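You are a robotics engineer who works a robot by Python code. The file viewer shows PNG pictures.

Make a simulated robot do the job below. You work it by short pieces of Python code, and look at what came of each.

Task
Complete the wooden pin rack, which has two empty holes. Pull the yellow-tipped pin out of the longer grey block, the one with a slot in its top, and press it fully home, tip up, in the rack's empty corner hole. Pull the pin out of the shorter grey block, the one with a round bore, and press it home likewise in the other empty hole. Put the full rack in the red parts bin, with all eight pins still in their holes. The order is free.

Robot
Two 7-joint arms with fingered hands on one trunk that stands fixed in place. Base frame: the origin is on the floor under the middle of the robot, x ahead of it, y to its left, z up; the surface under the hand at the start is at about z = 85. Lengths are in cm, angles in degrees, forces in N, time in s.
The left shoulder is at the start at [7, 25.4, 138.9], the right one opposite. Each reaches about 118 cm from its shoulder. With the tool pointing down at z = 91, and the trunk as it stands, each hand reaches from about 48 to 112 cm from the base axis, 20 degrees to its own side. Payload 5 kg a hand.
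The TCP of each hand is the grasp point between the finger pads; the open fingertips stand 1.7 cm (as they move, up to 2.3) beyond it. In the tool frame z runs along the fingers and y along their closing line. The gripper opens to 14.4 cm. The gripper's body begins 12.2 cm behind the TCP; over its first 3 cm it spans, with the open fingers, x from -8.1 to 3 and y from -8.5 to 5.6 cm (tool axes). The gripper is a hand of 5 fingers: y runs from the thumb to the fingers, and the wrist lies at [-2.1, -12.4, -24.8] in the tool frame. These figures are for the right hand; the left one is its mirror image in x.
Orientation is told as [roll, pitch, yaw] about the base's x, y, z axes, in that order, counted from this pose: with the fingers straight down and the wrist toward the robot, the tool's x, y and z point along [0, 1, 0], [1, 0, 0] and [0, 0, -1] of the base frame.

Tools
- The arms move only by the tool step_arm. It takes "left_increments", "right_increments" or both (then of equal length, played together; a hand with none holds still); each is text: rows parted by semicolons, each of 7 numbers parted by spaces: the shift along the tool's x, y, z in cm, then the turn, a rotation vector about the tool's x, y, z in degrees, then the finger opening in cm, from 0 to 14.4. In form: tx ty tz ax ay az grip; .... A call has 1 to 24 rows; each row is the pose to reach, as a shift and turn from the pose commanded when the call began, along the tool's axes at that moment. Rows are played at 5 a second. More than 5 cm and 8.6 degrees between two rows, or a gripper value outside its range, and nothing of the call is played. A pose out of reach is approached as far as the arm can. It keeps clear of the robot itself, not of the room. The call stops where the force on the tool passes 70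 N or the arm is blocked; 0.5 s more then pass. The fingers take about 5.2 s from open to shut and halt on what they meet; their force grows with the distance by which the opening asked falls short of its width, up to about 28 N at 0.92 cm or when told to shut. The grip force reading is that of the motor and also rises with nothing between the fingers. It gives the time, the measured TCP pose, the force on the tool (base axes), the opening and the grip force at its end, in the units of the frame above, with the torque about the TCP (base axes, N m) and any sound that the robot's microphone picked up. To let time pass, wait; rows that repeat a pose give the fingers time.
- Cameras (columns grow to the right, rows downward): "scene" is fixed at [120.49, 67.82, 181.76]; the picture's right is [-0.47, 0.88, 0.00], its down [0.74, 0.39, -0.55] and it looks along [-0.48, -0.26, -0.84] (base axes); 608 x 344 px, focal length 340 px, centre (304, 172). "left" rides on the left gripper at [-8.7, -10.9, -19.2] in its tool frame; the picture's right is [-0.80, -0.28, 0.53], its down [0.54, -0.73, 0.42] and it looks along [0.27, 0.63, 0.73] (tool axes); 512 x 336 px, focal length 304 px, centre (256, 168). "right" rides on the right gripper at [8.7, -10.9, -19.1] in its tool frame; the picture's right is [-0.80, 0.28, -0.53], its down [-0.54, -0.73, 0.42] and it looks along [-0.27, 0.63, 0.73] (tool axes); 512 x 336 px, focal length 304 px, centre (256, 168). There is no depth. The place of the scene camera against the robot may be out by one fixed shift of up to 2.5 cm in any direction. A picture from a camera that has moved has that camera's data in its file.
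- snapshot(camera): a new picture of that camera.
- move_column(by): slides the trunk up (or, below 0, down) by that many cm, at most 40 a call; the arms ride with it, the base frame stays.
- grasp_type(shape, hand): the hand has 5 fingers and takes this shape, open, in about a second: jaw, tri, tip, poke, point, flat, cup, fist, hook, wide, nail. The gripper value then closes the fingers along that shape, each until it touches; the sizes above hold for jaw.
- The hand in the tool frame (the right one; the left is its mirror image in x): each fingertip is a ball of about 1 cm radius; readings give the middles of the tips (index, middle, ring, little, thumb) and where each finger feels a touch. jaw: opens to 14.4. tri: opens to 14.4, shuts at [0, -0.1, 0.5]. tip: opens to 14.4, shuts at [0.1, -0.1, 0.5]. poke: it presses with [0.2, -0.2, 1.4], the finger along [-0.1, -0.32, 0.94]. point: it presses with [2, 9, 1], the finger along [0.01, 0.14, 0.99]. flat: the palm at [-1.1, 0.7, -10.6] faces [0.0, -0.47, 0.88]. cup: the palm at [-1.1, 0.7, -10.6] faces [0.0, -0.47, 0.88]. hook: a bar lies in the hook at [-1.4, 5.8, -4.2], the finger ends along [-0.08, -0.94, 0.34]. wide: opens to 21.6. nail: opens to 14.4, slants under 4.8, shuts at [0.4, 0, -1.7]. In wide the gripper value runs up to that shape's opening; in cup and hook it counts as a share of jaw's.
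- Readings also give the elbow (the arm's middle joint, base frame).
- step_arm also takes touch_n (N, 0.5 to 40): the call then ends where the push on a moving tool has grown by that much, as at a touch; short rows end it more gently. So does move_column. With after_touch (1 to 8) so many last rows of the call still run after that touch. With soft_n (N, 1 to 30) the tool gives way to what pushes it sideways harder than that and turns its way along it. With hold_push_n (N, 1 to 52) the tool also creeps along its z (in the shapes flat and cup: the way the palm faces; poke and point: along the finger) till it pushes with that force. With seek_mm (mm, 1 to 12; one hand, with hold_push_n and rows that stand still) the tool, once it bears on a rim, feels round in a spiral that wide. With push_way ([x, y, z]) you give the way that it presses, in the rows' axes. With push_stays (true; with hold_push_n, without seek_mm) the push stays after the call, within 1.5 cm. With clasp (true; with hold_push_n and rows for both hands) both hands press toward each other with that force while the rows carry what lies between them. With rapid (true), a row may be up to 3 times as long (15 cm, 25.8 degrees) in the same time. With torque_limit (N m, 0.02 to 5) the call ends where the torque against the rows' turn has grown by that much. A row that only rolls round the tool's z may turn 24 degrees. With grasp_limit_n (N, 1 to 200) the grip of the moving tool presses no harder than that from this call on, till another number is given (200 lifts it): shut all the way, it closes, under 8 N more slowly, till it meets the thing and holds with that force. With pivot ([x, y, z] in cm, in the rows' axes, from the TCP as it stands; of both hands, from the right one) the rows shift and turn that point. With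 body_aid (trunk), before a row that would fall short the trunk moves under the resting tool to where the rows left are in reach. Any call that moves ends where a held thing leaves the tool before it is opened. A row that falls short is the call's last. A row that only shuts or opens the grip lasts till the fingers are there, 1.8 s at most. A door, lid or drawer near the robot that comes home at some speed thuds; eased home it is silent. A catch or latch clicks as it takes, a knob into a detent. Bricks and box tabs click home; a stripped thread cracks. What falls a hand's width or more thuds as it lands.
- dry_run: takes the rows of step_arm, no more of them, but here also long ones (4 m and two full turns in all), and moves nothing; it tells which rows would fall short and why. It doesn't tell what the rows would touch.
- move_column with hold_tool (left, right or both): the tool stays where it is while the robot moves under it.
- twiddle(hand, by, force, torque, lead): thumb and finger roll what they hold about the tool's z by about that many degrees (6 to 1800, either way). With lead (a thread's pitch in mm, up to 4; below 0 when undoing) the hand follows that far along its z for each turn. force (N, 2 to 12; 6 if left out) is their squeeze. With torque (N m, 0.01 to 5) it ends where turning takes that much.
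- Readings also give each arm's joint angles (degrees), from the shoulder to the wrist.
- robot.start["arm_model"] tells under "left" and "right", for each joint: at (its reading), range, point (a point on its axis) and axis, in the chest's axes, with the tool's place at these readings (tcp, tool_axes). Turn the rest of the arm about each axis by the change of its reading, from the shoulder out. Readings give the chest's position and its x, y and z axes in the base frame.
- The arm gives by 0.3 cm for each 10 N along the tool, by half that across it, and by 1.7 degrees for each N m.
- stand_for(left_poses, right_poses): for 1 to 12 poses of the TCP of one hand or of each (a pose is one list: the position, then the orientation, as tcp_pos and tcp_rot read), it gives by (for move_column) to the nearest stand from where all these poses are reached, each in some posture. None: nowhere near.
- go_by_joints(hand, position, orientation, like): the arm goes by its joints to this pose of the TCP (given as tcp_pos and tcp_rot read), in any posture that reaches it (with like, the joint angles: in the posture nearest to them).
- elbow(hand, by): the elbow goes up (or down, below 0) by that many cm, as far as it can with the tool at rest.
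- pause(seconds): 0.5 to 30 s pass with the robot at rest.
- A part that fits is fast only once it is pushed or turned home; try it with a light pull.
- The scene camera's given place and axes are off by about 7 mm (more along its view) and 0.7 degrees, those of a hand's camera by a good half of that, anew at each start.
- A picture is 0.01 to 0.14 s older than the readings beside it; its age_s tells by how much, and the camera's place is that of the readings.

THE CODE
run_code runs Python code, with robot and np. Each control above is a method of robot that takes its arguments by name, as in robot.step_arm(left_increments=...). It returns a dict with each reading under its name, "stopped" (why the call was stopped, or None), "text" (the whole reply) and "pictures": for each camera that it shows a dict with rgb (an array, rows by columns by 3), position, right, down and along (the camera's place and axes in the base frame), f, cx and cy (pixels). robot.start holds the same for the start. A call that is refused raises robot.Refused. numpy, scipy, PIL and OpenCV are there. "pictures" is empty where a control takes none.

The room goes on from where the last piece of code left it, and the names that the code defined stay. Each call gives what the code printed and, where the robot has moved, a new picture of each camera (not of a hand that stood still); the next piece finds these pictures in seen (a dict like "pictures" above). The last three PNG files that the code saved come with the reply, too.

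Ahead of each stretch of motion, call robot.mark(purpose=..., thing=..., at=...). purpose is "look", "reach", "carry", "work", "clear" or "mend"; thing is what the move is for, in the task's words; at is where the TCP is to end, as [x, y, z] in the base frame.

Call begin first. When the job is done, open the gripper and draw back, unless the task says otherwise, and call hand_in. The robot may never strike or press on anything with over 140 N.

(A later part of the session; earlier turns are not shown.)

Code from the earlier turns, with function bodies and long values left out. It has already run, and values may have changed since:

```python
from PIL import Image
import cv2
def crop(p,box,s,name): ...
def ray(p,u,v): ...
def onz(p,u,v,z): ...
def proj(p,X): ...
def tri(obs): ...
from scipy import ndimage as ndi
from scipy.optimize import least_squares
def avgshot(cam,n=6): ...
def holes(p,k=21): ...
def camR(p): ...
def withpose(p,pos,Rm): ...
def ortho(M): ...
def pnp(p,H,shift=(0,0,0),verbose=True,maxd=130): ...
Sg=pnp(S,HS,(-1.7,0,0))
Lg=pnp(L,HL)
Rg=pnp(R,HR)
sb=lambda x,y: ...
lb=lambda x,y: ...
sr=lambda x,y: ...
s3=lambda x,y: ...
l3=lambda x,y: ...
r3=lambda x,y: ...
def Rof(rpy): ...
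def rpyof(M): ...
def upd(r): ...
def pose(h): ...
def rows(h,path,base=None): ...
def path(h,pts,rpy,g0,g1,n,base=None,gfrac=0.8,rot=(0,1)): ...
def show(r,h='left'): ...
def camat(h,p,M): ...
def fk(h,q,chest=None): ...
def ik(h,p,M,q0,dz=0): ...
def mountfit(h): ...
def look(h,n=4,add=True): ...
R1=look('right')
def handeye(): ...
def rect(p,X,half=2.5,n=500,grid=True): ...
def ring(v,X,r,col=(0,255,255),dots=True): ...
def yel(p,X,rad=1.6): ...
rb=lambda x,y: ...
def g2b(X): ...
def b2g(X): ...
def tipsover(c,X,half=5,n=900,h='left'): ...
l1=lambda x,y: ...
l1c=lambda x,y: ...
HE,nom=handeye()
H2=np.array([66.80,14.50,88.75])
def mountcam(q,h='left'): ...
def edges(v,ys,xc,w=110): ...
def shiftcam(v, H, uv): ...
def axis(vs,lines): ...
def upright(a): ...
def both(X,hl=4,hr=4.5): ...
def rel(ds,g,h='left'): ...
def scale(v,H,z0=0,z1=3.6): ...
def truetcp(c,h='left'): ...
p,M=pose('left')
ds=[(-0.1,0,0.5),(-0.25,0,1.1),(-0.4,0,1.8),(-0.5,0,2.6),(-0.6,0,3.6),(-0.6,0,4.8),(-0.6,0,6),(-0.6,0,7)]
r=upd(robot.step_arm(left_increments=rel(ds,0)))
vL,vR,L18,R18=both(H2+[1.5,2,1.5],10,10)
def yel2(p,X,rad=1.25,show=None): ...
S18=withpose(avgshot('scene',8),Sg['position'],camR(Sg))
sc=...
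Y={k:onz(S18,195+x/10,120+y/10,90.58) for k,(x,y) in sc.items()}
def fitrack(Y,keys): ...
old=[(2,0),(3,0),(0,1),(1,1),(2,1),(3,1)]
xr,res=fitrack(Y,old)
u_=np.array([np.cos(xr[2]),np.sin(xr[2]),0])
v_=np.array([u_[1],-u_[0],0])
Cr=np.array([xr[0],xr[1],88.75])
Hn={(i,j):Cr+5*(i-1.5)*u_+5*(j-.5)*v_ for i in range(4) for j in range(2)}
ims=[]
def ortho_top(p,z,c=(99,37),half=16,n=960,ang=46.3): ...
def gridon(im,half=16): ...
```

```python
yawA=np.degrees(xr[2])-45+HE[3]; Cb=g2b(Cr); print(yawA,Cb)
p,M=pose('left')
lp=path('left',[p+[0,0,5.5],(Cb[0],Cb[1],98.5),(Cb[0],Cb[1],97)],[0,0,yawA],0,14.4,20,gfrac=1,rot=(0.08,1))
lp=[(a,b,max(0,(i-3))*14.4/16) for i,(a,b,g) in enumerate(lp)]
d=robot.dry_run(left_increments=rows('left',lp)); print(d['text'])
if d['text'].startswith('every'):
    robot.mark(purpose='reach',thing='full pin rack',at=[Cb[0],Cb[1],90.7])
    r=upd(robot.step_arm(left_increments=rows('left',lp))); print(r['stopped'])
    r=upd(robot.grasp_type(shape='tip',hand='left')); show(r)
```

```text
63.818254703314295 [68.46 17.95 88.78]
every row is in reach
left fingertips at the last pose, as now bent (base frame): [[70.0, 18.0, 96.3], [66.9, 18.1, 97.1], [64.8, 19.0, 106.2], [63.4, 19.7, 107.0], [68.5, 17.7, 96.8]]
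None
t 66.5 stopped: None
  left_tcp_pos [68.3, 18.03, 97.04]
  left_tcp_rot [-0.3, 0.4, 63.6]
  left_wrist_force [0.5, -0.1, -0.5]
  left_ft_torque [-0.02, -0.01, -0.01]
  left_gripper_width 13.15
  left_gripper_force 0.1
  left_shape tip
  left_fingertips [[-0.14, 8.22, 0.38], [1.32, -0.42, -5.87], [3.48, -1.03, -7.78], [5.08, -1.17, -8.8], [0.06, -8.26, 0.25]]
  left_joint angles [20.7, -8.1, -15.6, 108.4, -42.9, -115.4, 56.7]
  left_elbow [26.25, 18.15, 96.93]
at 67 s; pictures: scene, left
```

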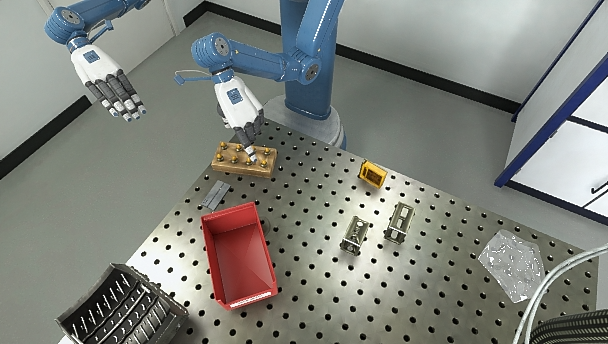

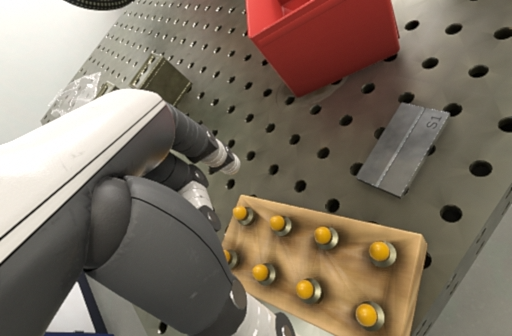

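```python
L19=look('left'); HE3,_=handeye()
HE=HE3
R19=withpose(avgshot('right',4),R1['position'],camR(R1)); S19=withpose(avgshot('scene',6),Sg['position'],camR(Sg))
ims=[];Yp={}
for k in Hn:
    if k==(3,0): continue
    obs=[yel2(c,Hn[k]+[0,0,1.8],show=ims) for c in (L19,R19)]
    X,res=tri(obs); Yp[k]=X; print(k,X,X-Hn[k],res)
Image.fromarray(np.vstack([np.hstack(ims[0::2]),np.hstack(ims[1::2])])).save('b.png')
pt=truetcp(L19); print('tcp',pt,L19['tcp'])
for k in((1,0),(2,1)): print(k,L19['M'].T@(g2b(Yp[k])-pt))
Image.fromarray(tipsover(L19,Cr+[0,0,3],12,1000)['rgb']).save('a.png')
```

```text
n 31 rms 0.281 med 0.129 dpos [ 0.15 -0.52 -0.22] drot [ 0.26 -0.16  0.1 ]
grid->base [-0.58  0.03 -0.15 -0.04] L [-0.35 -0.06 -0.12  0.32 -0.08  1.05] R [ 0.24 -0.22  0.38  0.56  0.06 -0.33]
sd [0.05 0.07 0.17 0.07 0.07 0.07 0.17 0.03 0.03 0.07 0.08 0.06 0.17 0.06 0.06 0.09]
[[-0.03 -0.06  0.11  0.08 -0.08 -0.02]
 [-0.05  0.06 -0.08 -0.04 -0.11 -0.05]
 [ 0.02  0.02 -0.15  0.03 -0.03 -0.04]
 [ 0.06  0.    0.08 -0.12  0.06  0.07]
 [ 0.07  0.11 -0.04 -0.01 -0.06 -0.08]
 [-0.    0.01 -0.04  0.02  0.13  0.  ]
 [-0.02 -0.07  0.2  -0.08  0.17 -0.01]
 [-0.04 -0.07 -0.08  0.08 -0.12  0.1 ]]
(0, 0) [69.14  9.94 90.58] [ 0.09 -0.15  1.83] [array([-0.7,  0.6]), array([0.4, 0.3])]
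(0, 1) [73.69 11.71 90.54] [-0.09 -0.01  1.79] [array([-0.6,  0.5]), array([0.3, 0.2])]
(1, 0) [67.42 15.03 90.45] [-0.01  0.21  1.7 ] [array([-0.7,  0.5]), array([0.4, 0.4])]
(1, 1) [72.13 16.47 90.43] [-0.03  0.02  1.68] [array([-0.8,  0.6]), array([0.4, 0.4])]
(2, 0) [65.73 19.6  90.34] [-0.07  0.05  1.59] [array([-0.3,  0.2]), array([0.1, 0.2])]
(2, 1) [70.47 21.18 90.42] [-0.06  0.    1.67] [array([-0.7,  0.5]), array([0.4, 0.4])]
(3, 1) [68.83 25.94 90.34] [-0.08  0.03  1.59] [array([-0.6,  0.4]), array([0.3, 0.3])]
tcp [68.26 17.96 96.96] [68.3  18.03 97.04]
(1, 0) [ 0.01 -3.2   6.67]
(2, 1) [0.02 3.66 6.67]
at 76 s; pictures: b.png, a.png
```

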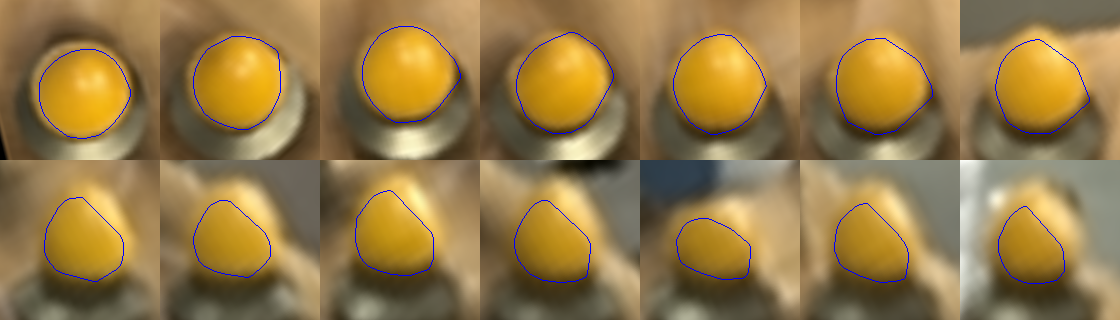

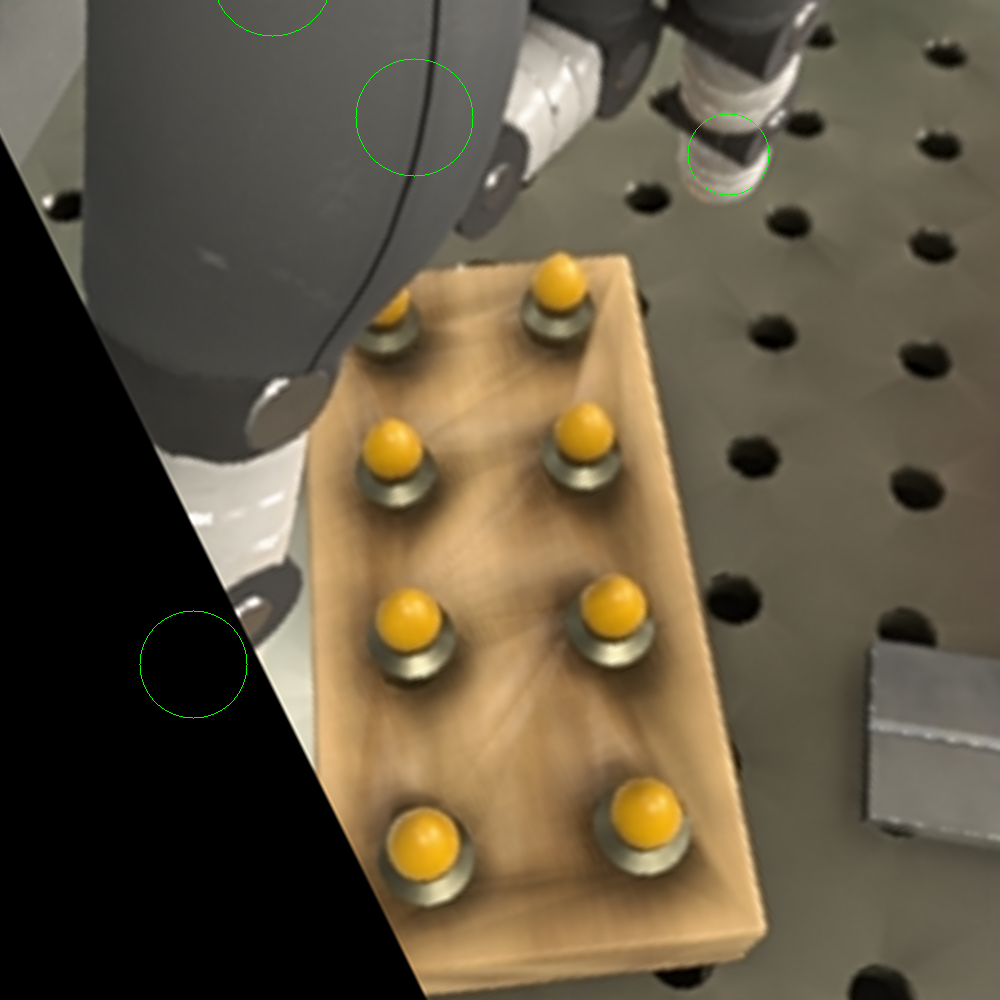

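```python
zs=[0.3,1.0,1.9,2.9,3.9,4.8,5.5,6.0,6.3,6.5]; gs=[13.6,13,12.4,11.8,11.2,10.6,10,9.6,9.6,9.6]
r=upd(robot.step_arm(left_increments='; '.join('0 %.3f %.2f 0 0 0 %.1f'%(0.2*min(1,z/3),z,g) for z,g in zip(zs,gs)),touch_n=4)); show(r)
def three(X,hl=8,hr=10,hs=12,grid=False):
    l=look('left',3,add=False) if grid else mountcam(avgshot('left',2)); rr=withpose(avgshot('right',2),R1['position'],camR(R1)); s=withpose(avgshot('scene',2),Sg['position'],camR(Sg))
    Image.fromarray(rect(l,X,hl,1000)['rgb']).save('a.png'); Image.fromarray(rect(rr,X,hr,1000)['rgb']).save('b.png'); Image.fromarray(rect(s,X,hs,900)['rgb']).save('c.png')
    return l,rr,s
L20,R20,S20=three(Cr+[0,0,3])
```

```text
t 81.1 stopped: None
  left_tcp_pos [68.54, 18.01, 90.54]
  left_tcp_rot [-0.3, 0.3, 63.6]
  left_wrist_force [-0.4, 1.2, -0.5]
  left_ft_torque [0.0, -0.04, 0.01]
  left_gripper_width 9.76
  left_gripper_force 0.0
  left_shape tip
  left_fingertips [[0.03, 5.78, 0.68], [1.31, -0.42, -6.72], [3.44, -0.91, -7.98], [5.15, -1.2, -8.76], [-0.04, -5.94, 0.52]]
  left_joint angles [18.5, -1.5, -20.4, 104.4, -34.7, -113.0, 67.3]
  left_elbow [24.96, 22.75, 95.43]
  left joints allow a turn about the tool's z of [290.0, -10.0]
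at 81 s; pictures: scene, left, a.png, b.png, c.png
```

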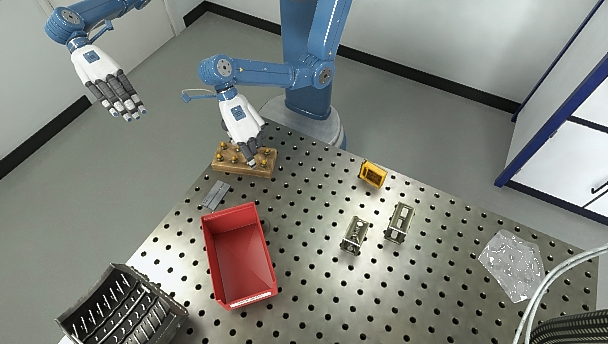

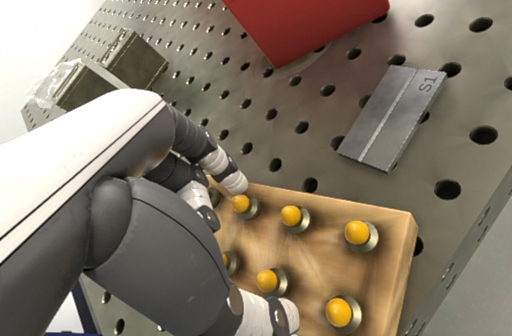

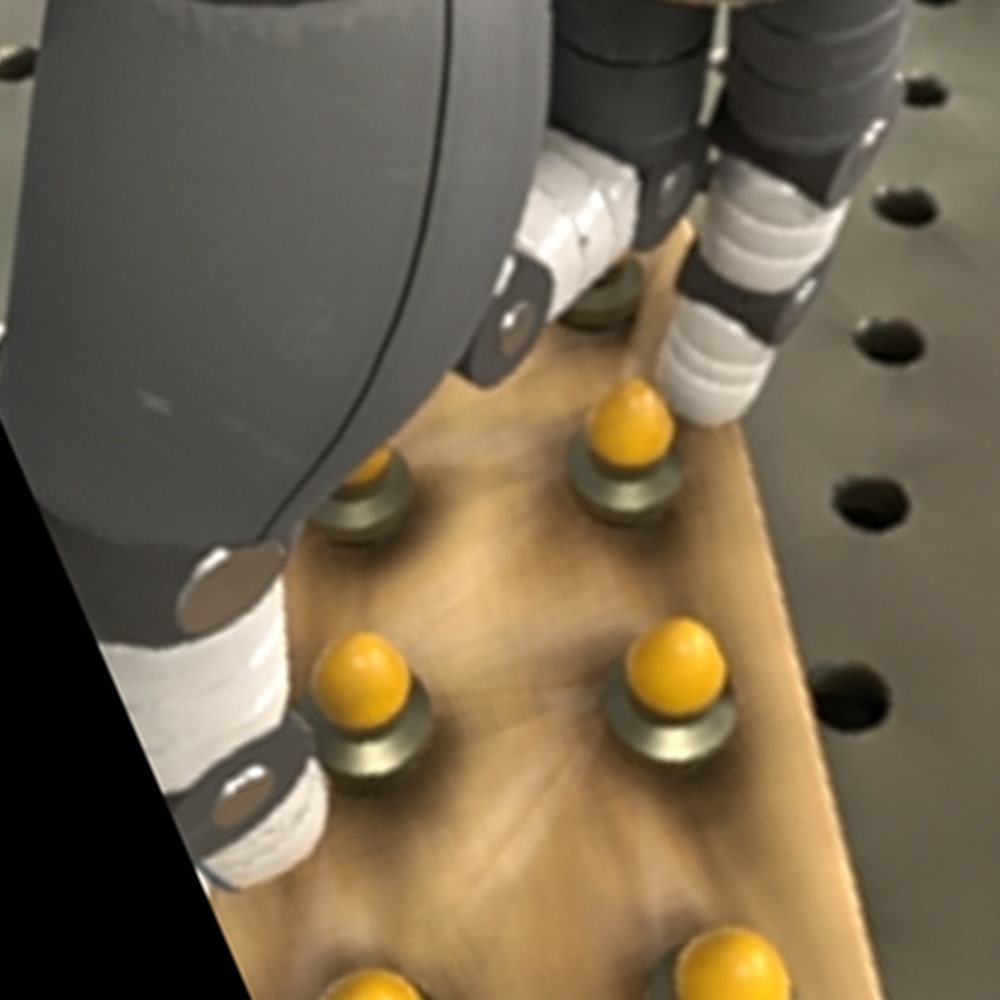

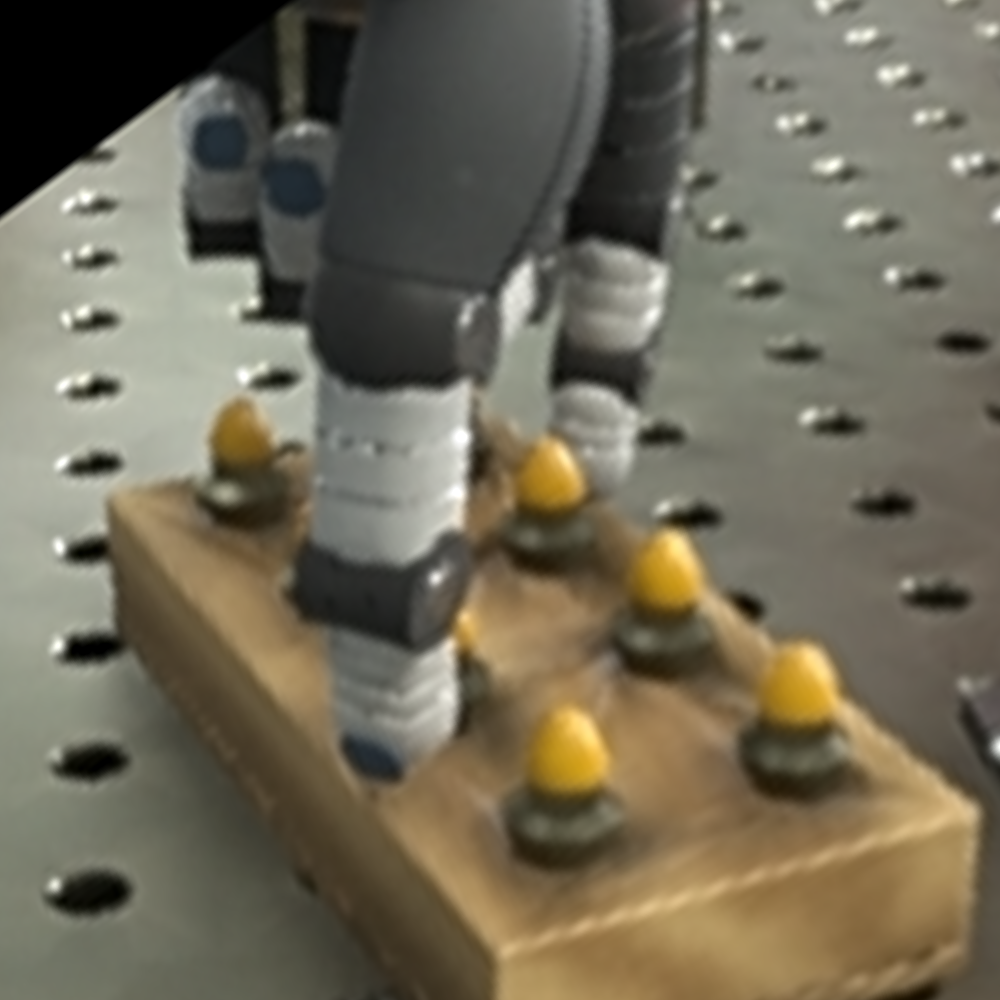

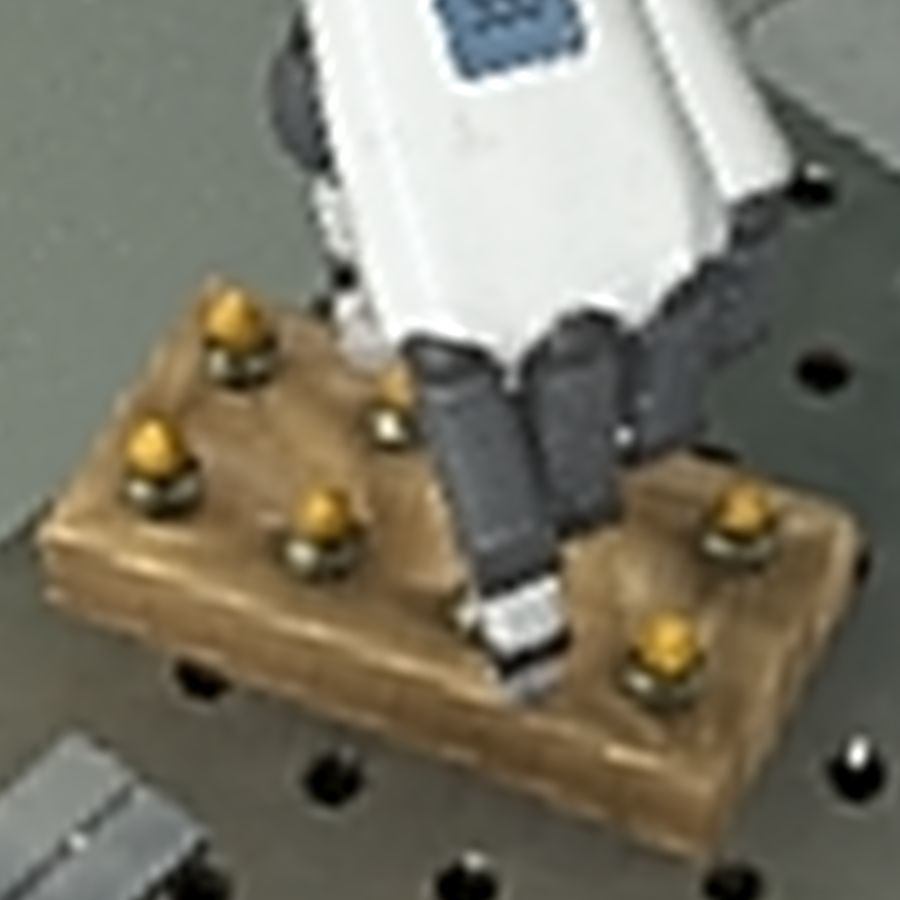

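```python
r=upd(robot.step_arm(left_increments='0 0 0 0 0 0 6.5; 0 0 0 0 0 0 6.5',grasp_limit_n=20)); show(r)
L21,R21,S21=three(Cr+[0,0,3])
```

```text
t 86.5 stopped: None
  left_tcp_pos [68.56, 18.14, 90.48]
  left_tcp_rot [-0.3, 0.3, 63.6]
  left_wrist_force [0.1, 0.4, 3.0]
  left_mean force [0.28, 0.02, 2.39]
  left_ft_torque [-0.01, -0.01, -0.02]
  left_gripper_width 7.61
  left_gripper_force 5.2
  left_shape tip
  left_fingertips [[0.01, 4.72, 0.61], [1.31, -0.44, -7.17], [3.5, -0.83, -8.41], [5.1, -1.03, -9.2], [0.02, -5.08, 0.37]]
  left_touch [[0.04, 4.13, 0.91], None, None, None, [-0.12, -4.38, 0.84]]
  left_joint angles [18.6, -1.5, -20.4, 104.5, -34.7, -113.1, 67.2]
  left_elbow [24.96, 22.75, 95.43]
  left joints allow a turn about the tool's z of [290.0, -10.0]
at 89 s; pictures: scene, left, a.png, b.png, c.png
```

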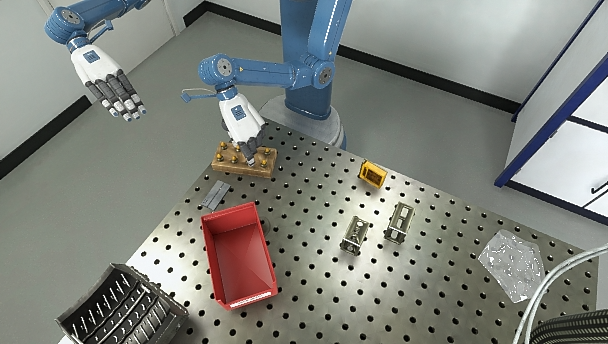

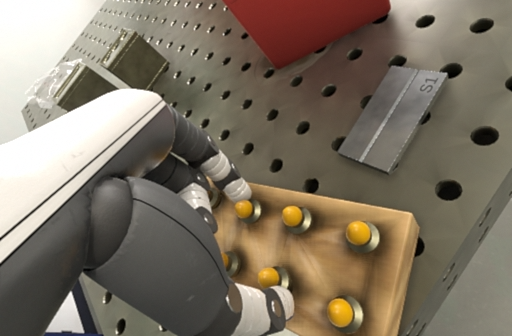

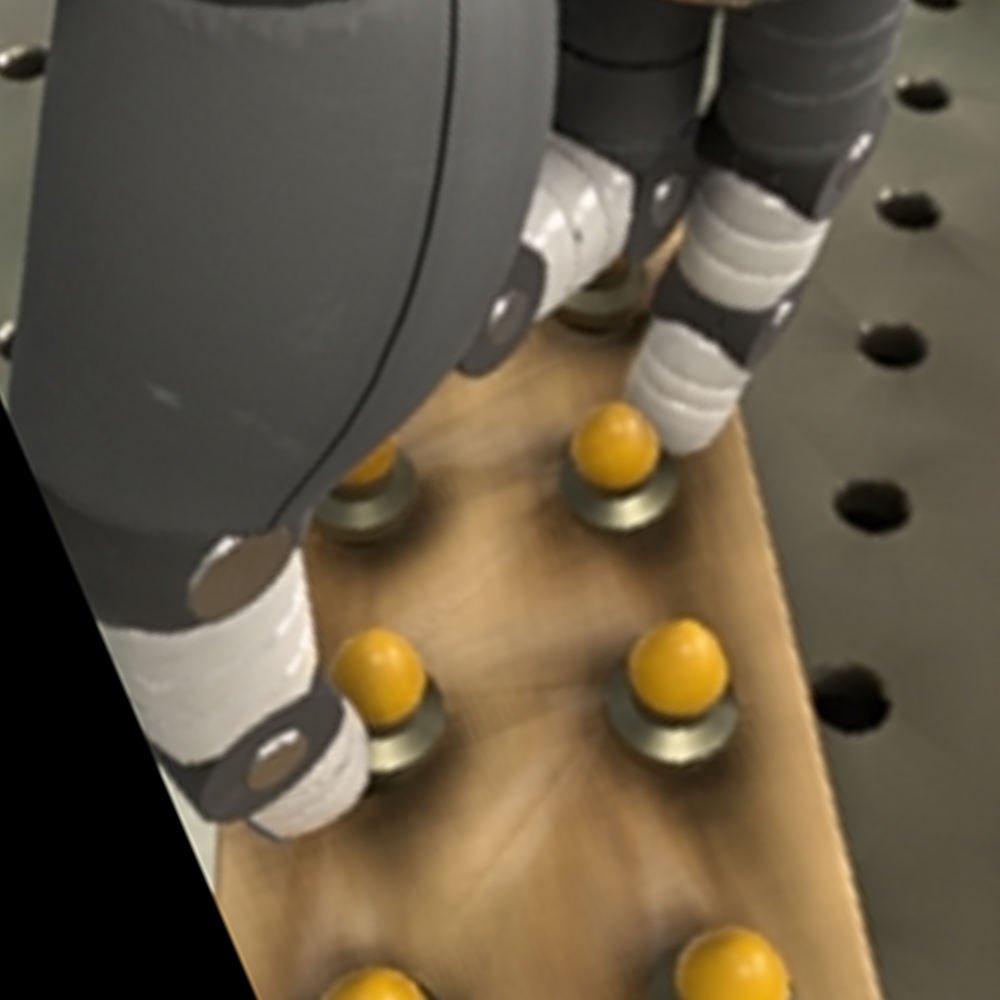

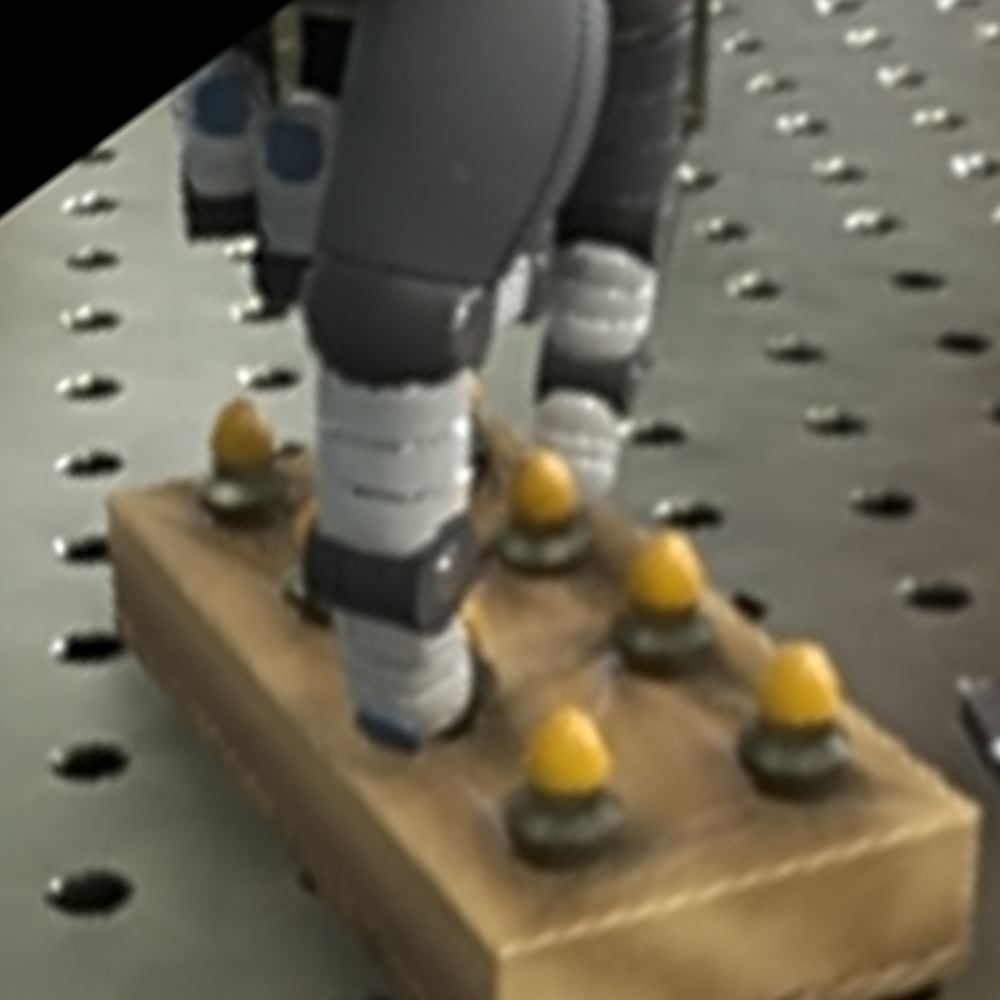

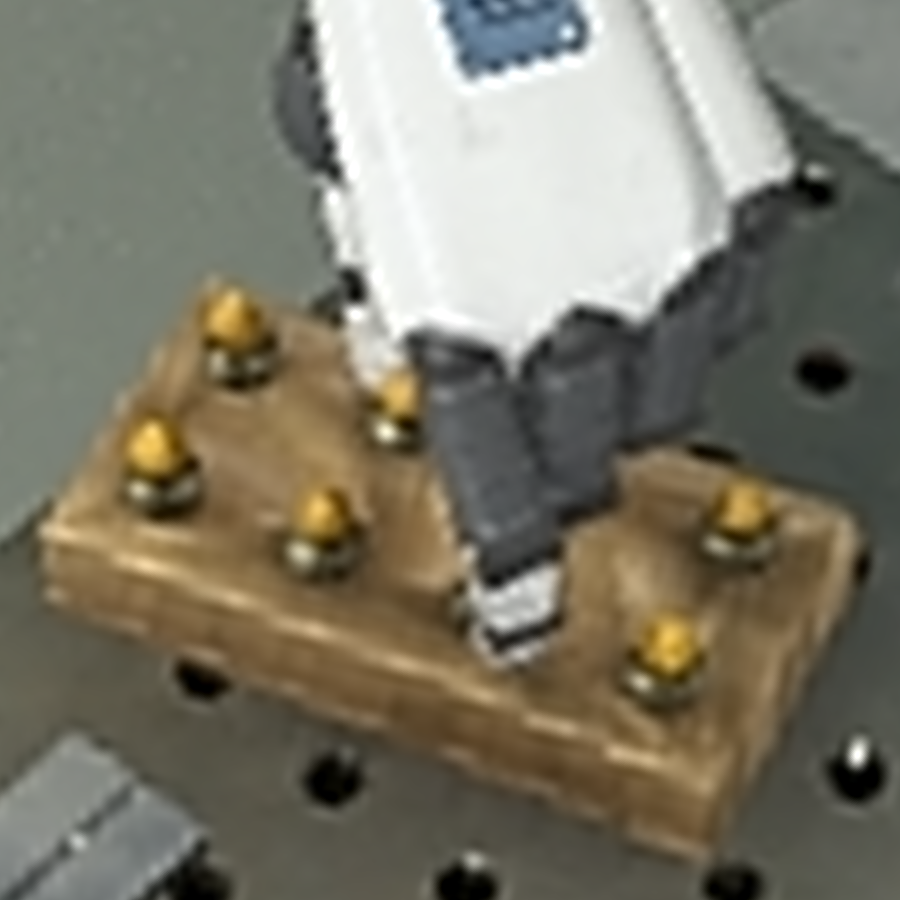

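```python
r=upd(robot.pause(seconds=0.5)); show(r)
```

```text
t 91.8 stopped: None
  left_tcp_pos [68.55, 18.16, 90.5]
  left_tcp_rot [-0.2, 0.1, 63.5]
  left_wrist_force [-0.8, 0.0, 3.2]
  left_mean force [-0.01, 0.51, 3.4]
  left_ft_torque [0.02, 0.04, -0.01]
  left_gripper_width 7.61
  left_gripper_force 5.3
  left_shape tip
  left_fingertips [[-0.04, 4.7, 0.58], [1.31, -0.44, -7.17], [3.5, -0.83, -8.41], [5.1, -1.03, -9.2], [0.02, -5.08, 0.37]]
  left_touch [[0.03, 3.98, 1.08], None, None, None, [-0.09, -4.35, 0.91]]
  left_joint angles [18.6, -1.5, -20.4, 104.5, -34.7, -113.1, 67.3]
  left_elbow [24.96, 22.75, 95.43]
at 92 s; pictures: scene
```

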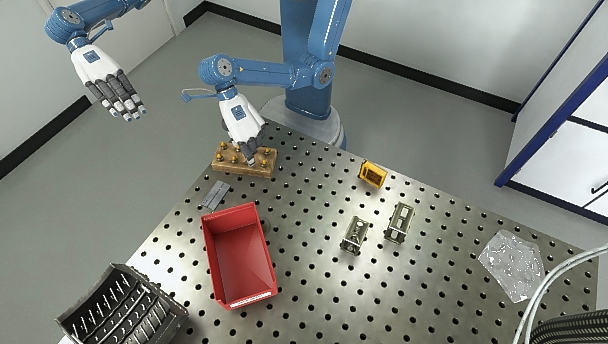

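```python
r=upd(robot.step_arm(left_increments='0 0 -0.08 0 0 0 0; 0 0 -0.12 0 0 0 0; 0 0 -0.12 0 0 0 0',grasp_limit_n=22)); show(r)
L22,R22,S22=three(Cr+[0,0,3])
```

```text
t 100.0 stopped: None
  left_tcp_pos [68.54, 18.23, 90.68]
  left_tcp_rot [-0.2, 0.2, 63.5]
  left_wrist_force [0.2, 0.7, 2.6]
  left_ft_torque [0.0, 0.03, -0.01]
  left_gripper_width 7.6
  left_gripper_force 4.8
  left_shape tip
  left_fingertips [[-0.04, 4.7, 0.58], [1.31, -0.44, -7.17], [3.58, -1.03, -8.35], [5.19, -1.08, -9.18], [0.05, -5.01, 0.47]]
  left_touch [[0.11, 3.93, 1.0], None, None, None, [-0.07, -4.39, 1.0]]
  left_joint angles [18.6, -1.5, -20.4, 104.5, -34.7, -113.2, 67.2]
  left_elbow [24.92, 22.99, 95.93]
  left joints allow a turn about the tool's z of [290.0, -10.0]
at 103 s; pictures: scene, a.png, b.png, c.png
```

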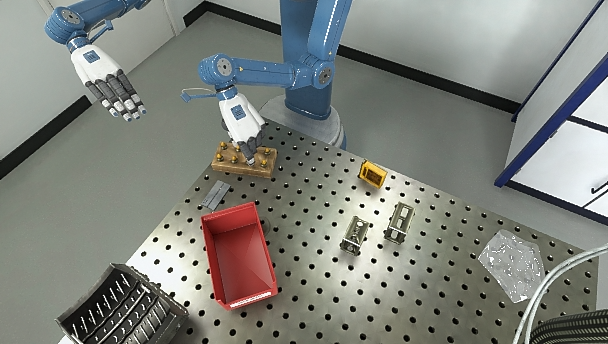

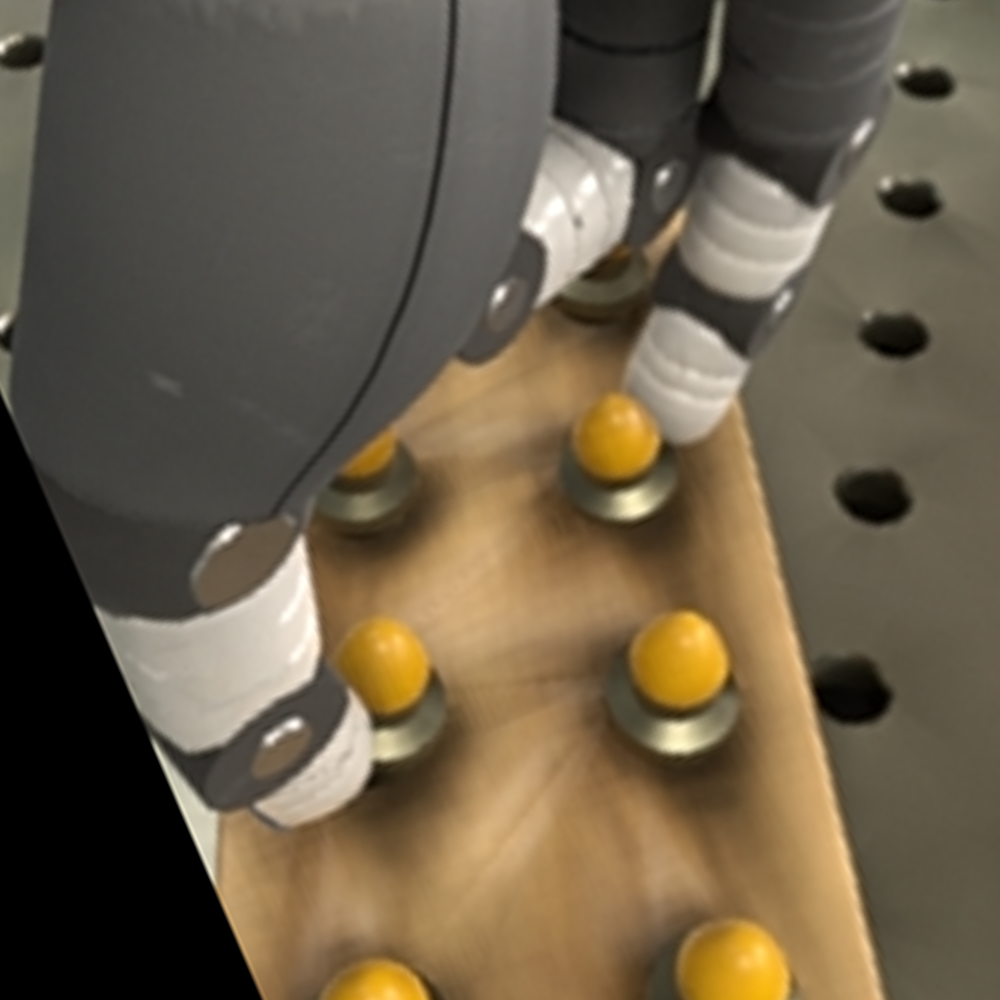

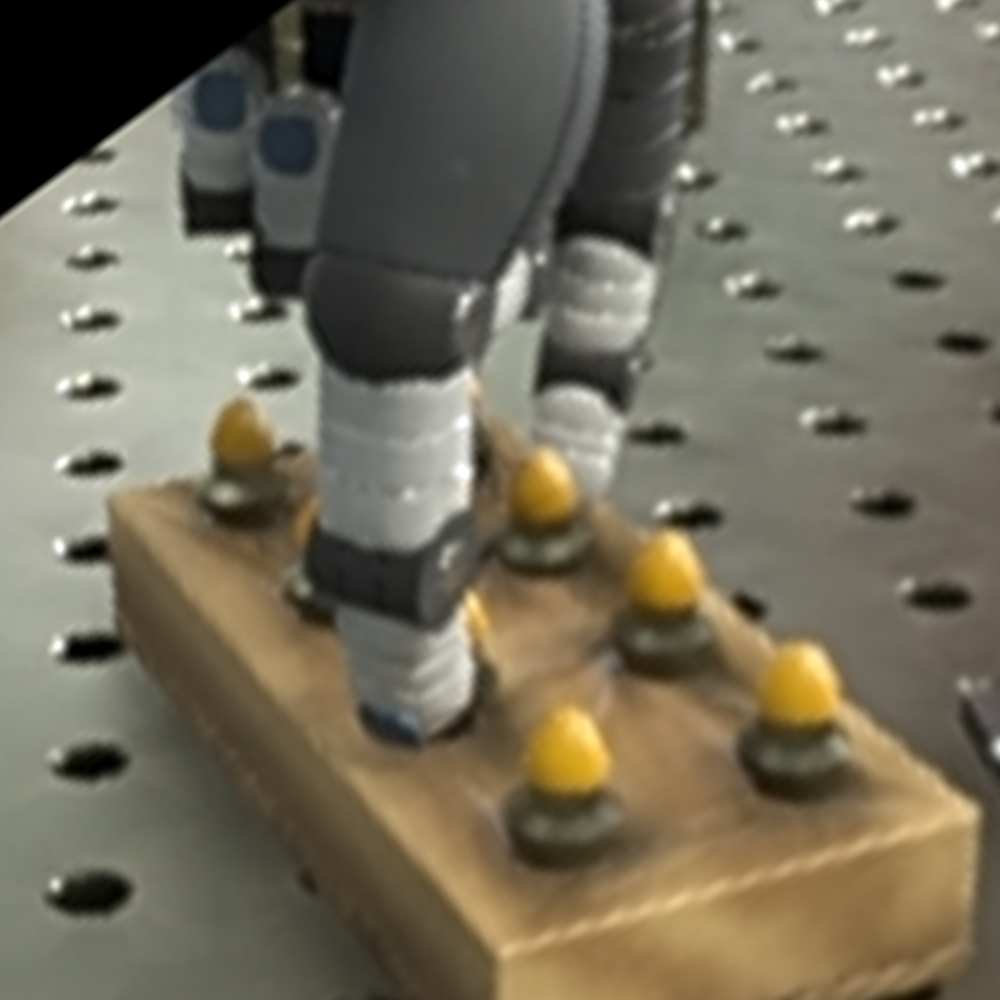

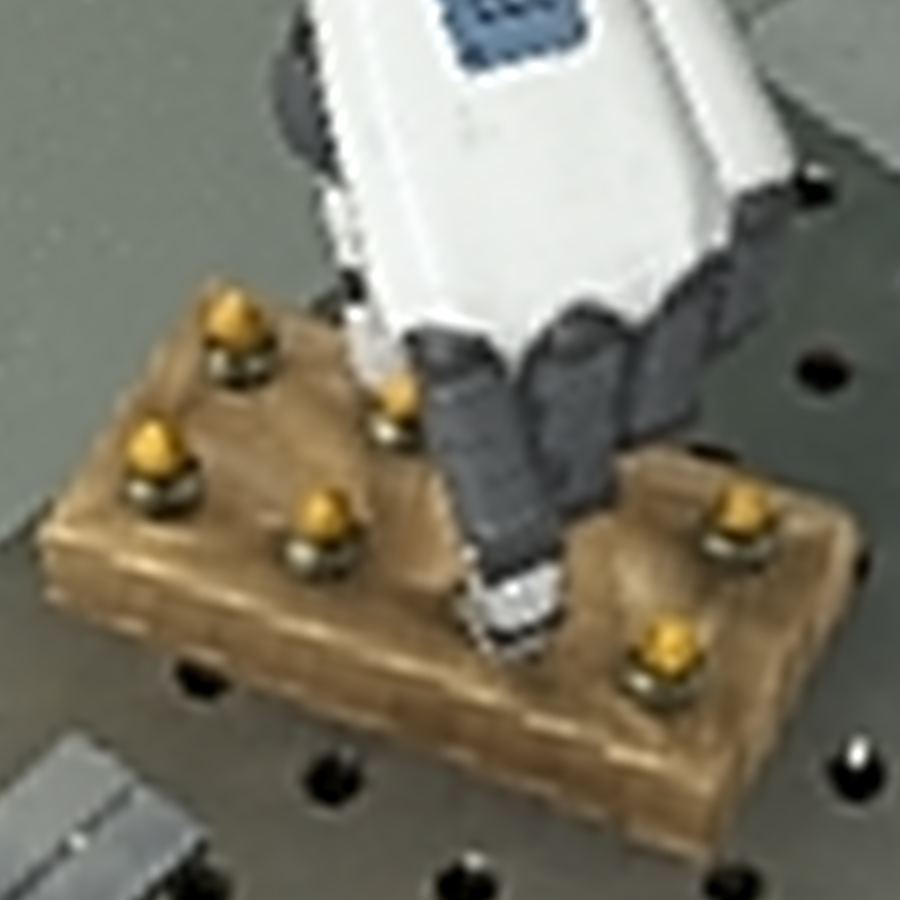

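```python
p,M=pose('left')
robot.mark(purpose='mend',thing='grip on the full pin rack',at=list(p+[0,0,0.38]))
r=upd(robot.step_arm(left_increments='0 0 0 0 0 0 8.6; 0 -0.1 -0.38 0 0 0 8.6; 0 -0.1 -0.38 0 0 0 8.3; 0 -0.1 -0.38 0 0 0 0; 0 -0.1 -0.38 0 0 0 0',grasp_limit_n=22)); show(r)
L23,R23,S23=three(Cr+[0,0,3])
```

```text
t 110.5 stopped: None
  left_tcp_pos [68.58, 17.97, 90.92]
  left_tcp_rot [-0.2, 0.0, 63.5]
  left_wrist_force [-0.1, 0.8, 0.4]
  left_mean force [0.75, 1.13, 1.07]
  left_ft_torque [0.03, -0.03, -0.01]
  left_gripper_width 6.47
  left_gripper_force 22.0
  left_shape tip
  left_fingertips [[-0.01, 4.3, 0.56], [1.24, -0.33, -8.37], [3.46, -0.58, -9.29], [5.24, -0.85, -10.01], [0.0, -4.6, 0.39]]
  left_touch [[-0.04, 3.57, 0.62], None, None, None, [0.01, -3.79, 0.38]]
  left_joint angles [18.8, -1.6, -20.5, 104.8, -34.8, -113.5, 66.9]
  left_elbow [25.25, 22.8, 95.66]
  left joints allow a turn about the tool's z of [290.0, -10.0]
at 113 s; pictures: scene, left, a.png, b.png, c.png
```

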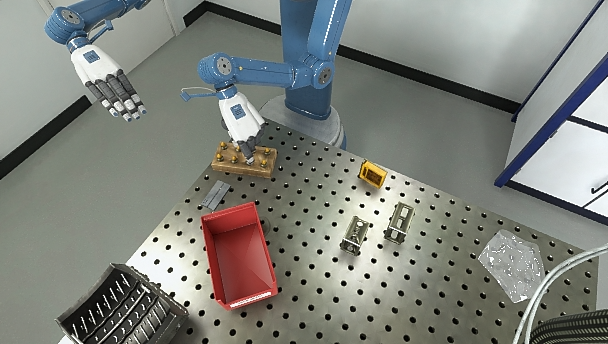

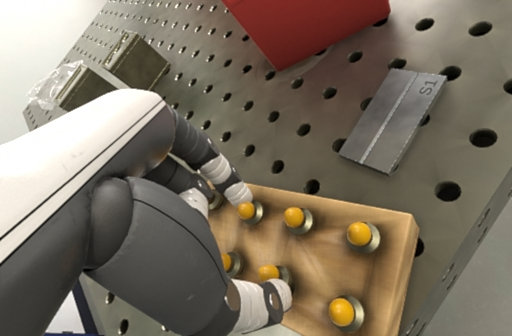

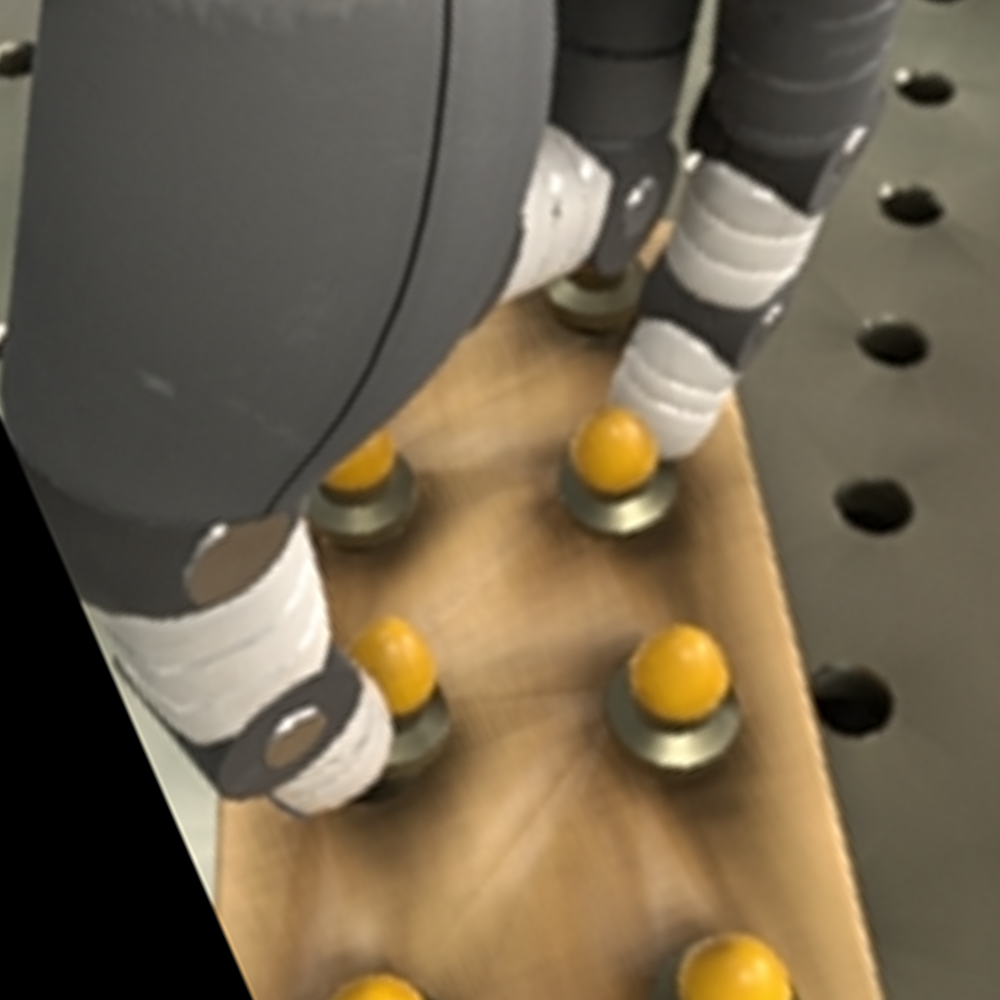

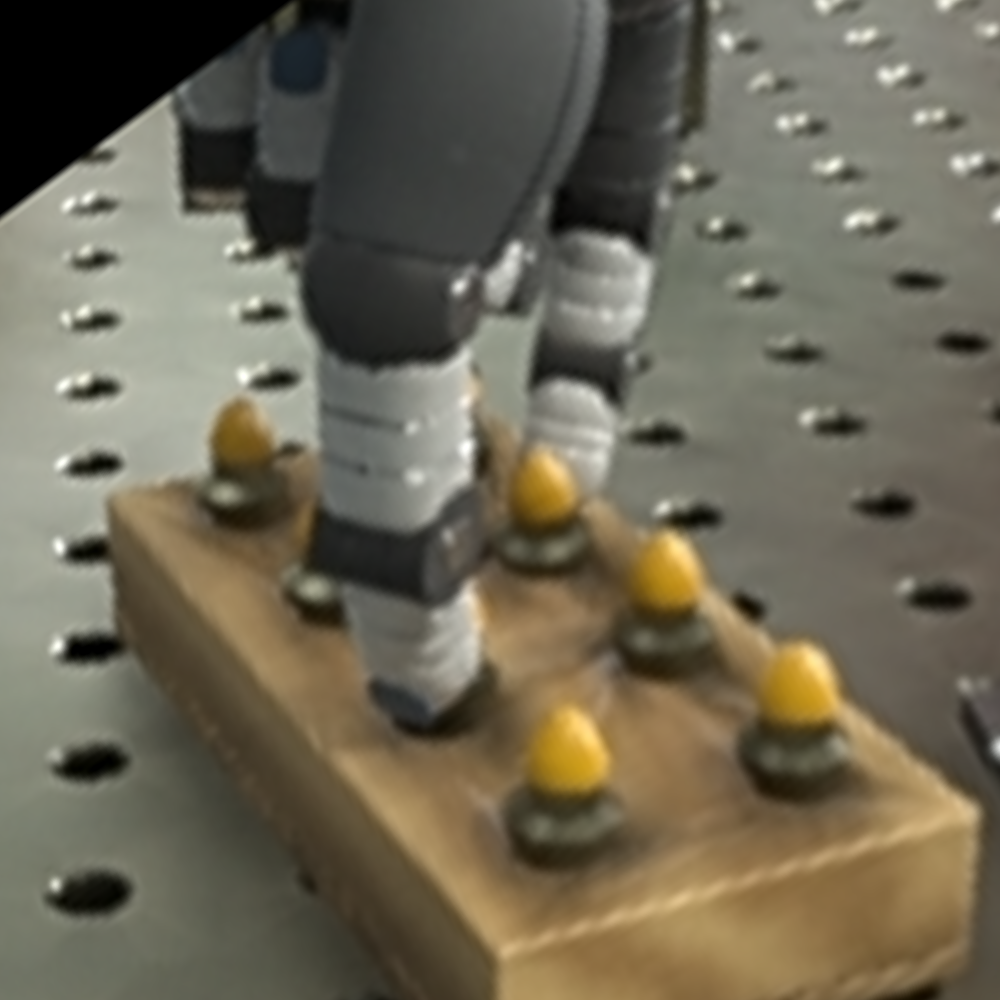

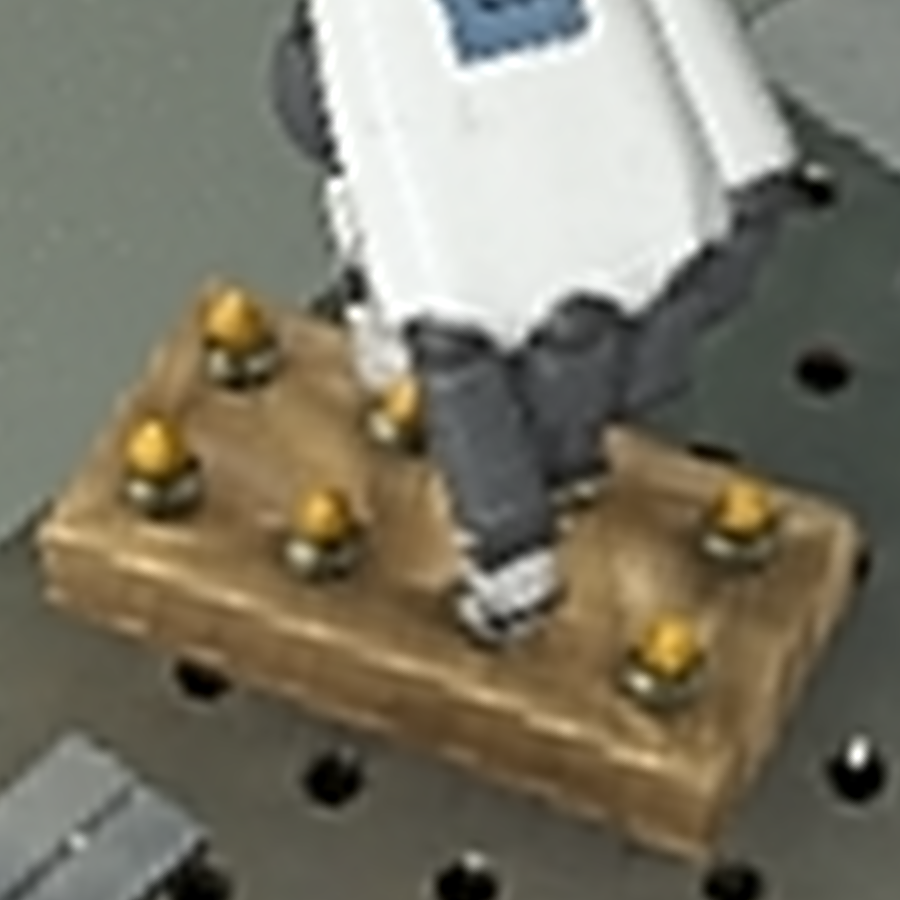

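```python
p,M=pose('left')
robot.mark(purpose='carry',thing='full pin rack',at=list(p+[0,0,1]))
r=upd(robot.step_arm(left_increments=rel([(0,0,z) for z in (0.1,0.3,0.55,0.8,1.0,1.0,1.0)],0))); show(r)
A=robot.snapshot(camera='left'); print(A.get('time_s'),A['text'][:200])
L24,R24,S24=three(Cr+[0,0,3])
```

```text
t 116.0 stopped: None
  left_tcp_pos [68.66, 18.12, 92.58]
  left_tcp_rot [-0.7, 0.0, 63.6]
  left_wrist_force [2.4, 1.2, 11.1]
  left_mean force [0.97, 1.6, 12.13]
  left_ft_torque [-0.04, 0.01, 0.06]
  left_gripper_width 4.96
  left_gripper_force 4.9
  left_shape tip
  left_fingertips [[-0.17, 2.95, 0.57], [1.2, -0.54, -7.64], [3.52, -0.87, -8.75], [5.25, -1.06, -9.49], [-0.12, -3.32, 0.28]]
  left_touch [[0.1, 2.99, 1.39], None, None, None, [0.05, -3.21, 1.34]]
  left_joint angles [19.8, -1.8, -20.4, 105.6, -35.2, -114.8, 66.0]
  left_elbow [25.76, 22.56, 96.25]
  left joints allow a turn about the tool's z of [290.0, 0.0]
None taken
at 119 s; pictures: scene, left, a.png, b.png, c.png
```

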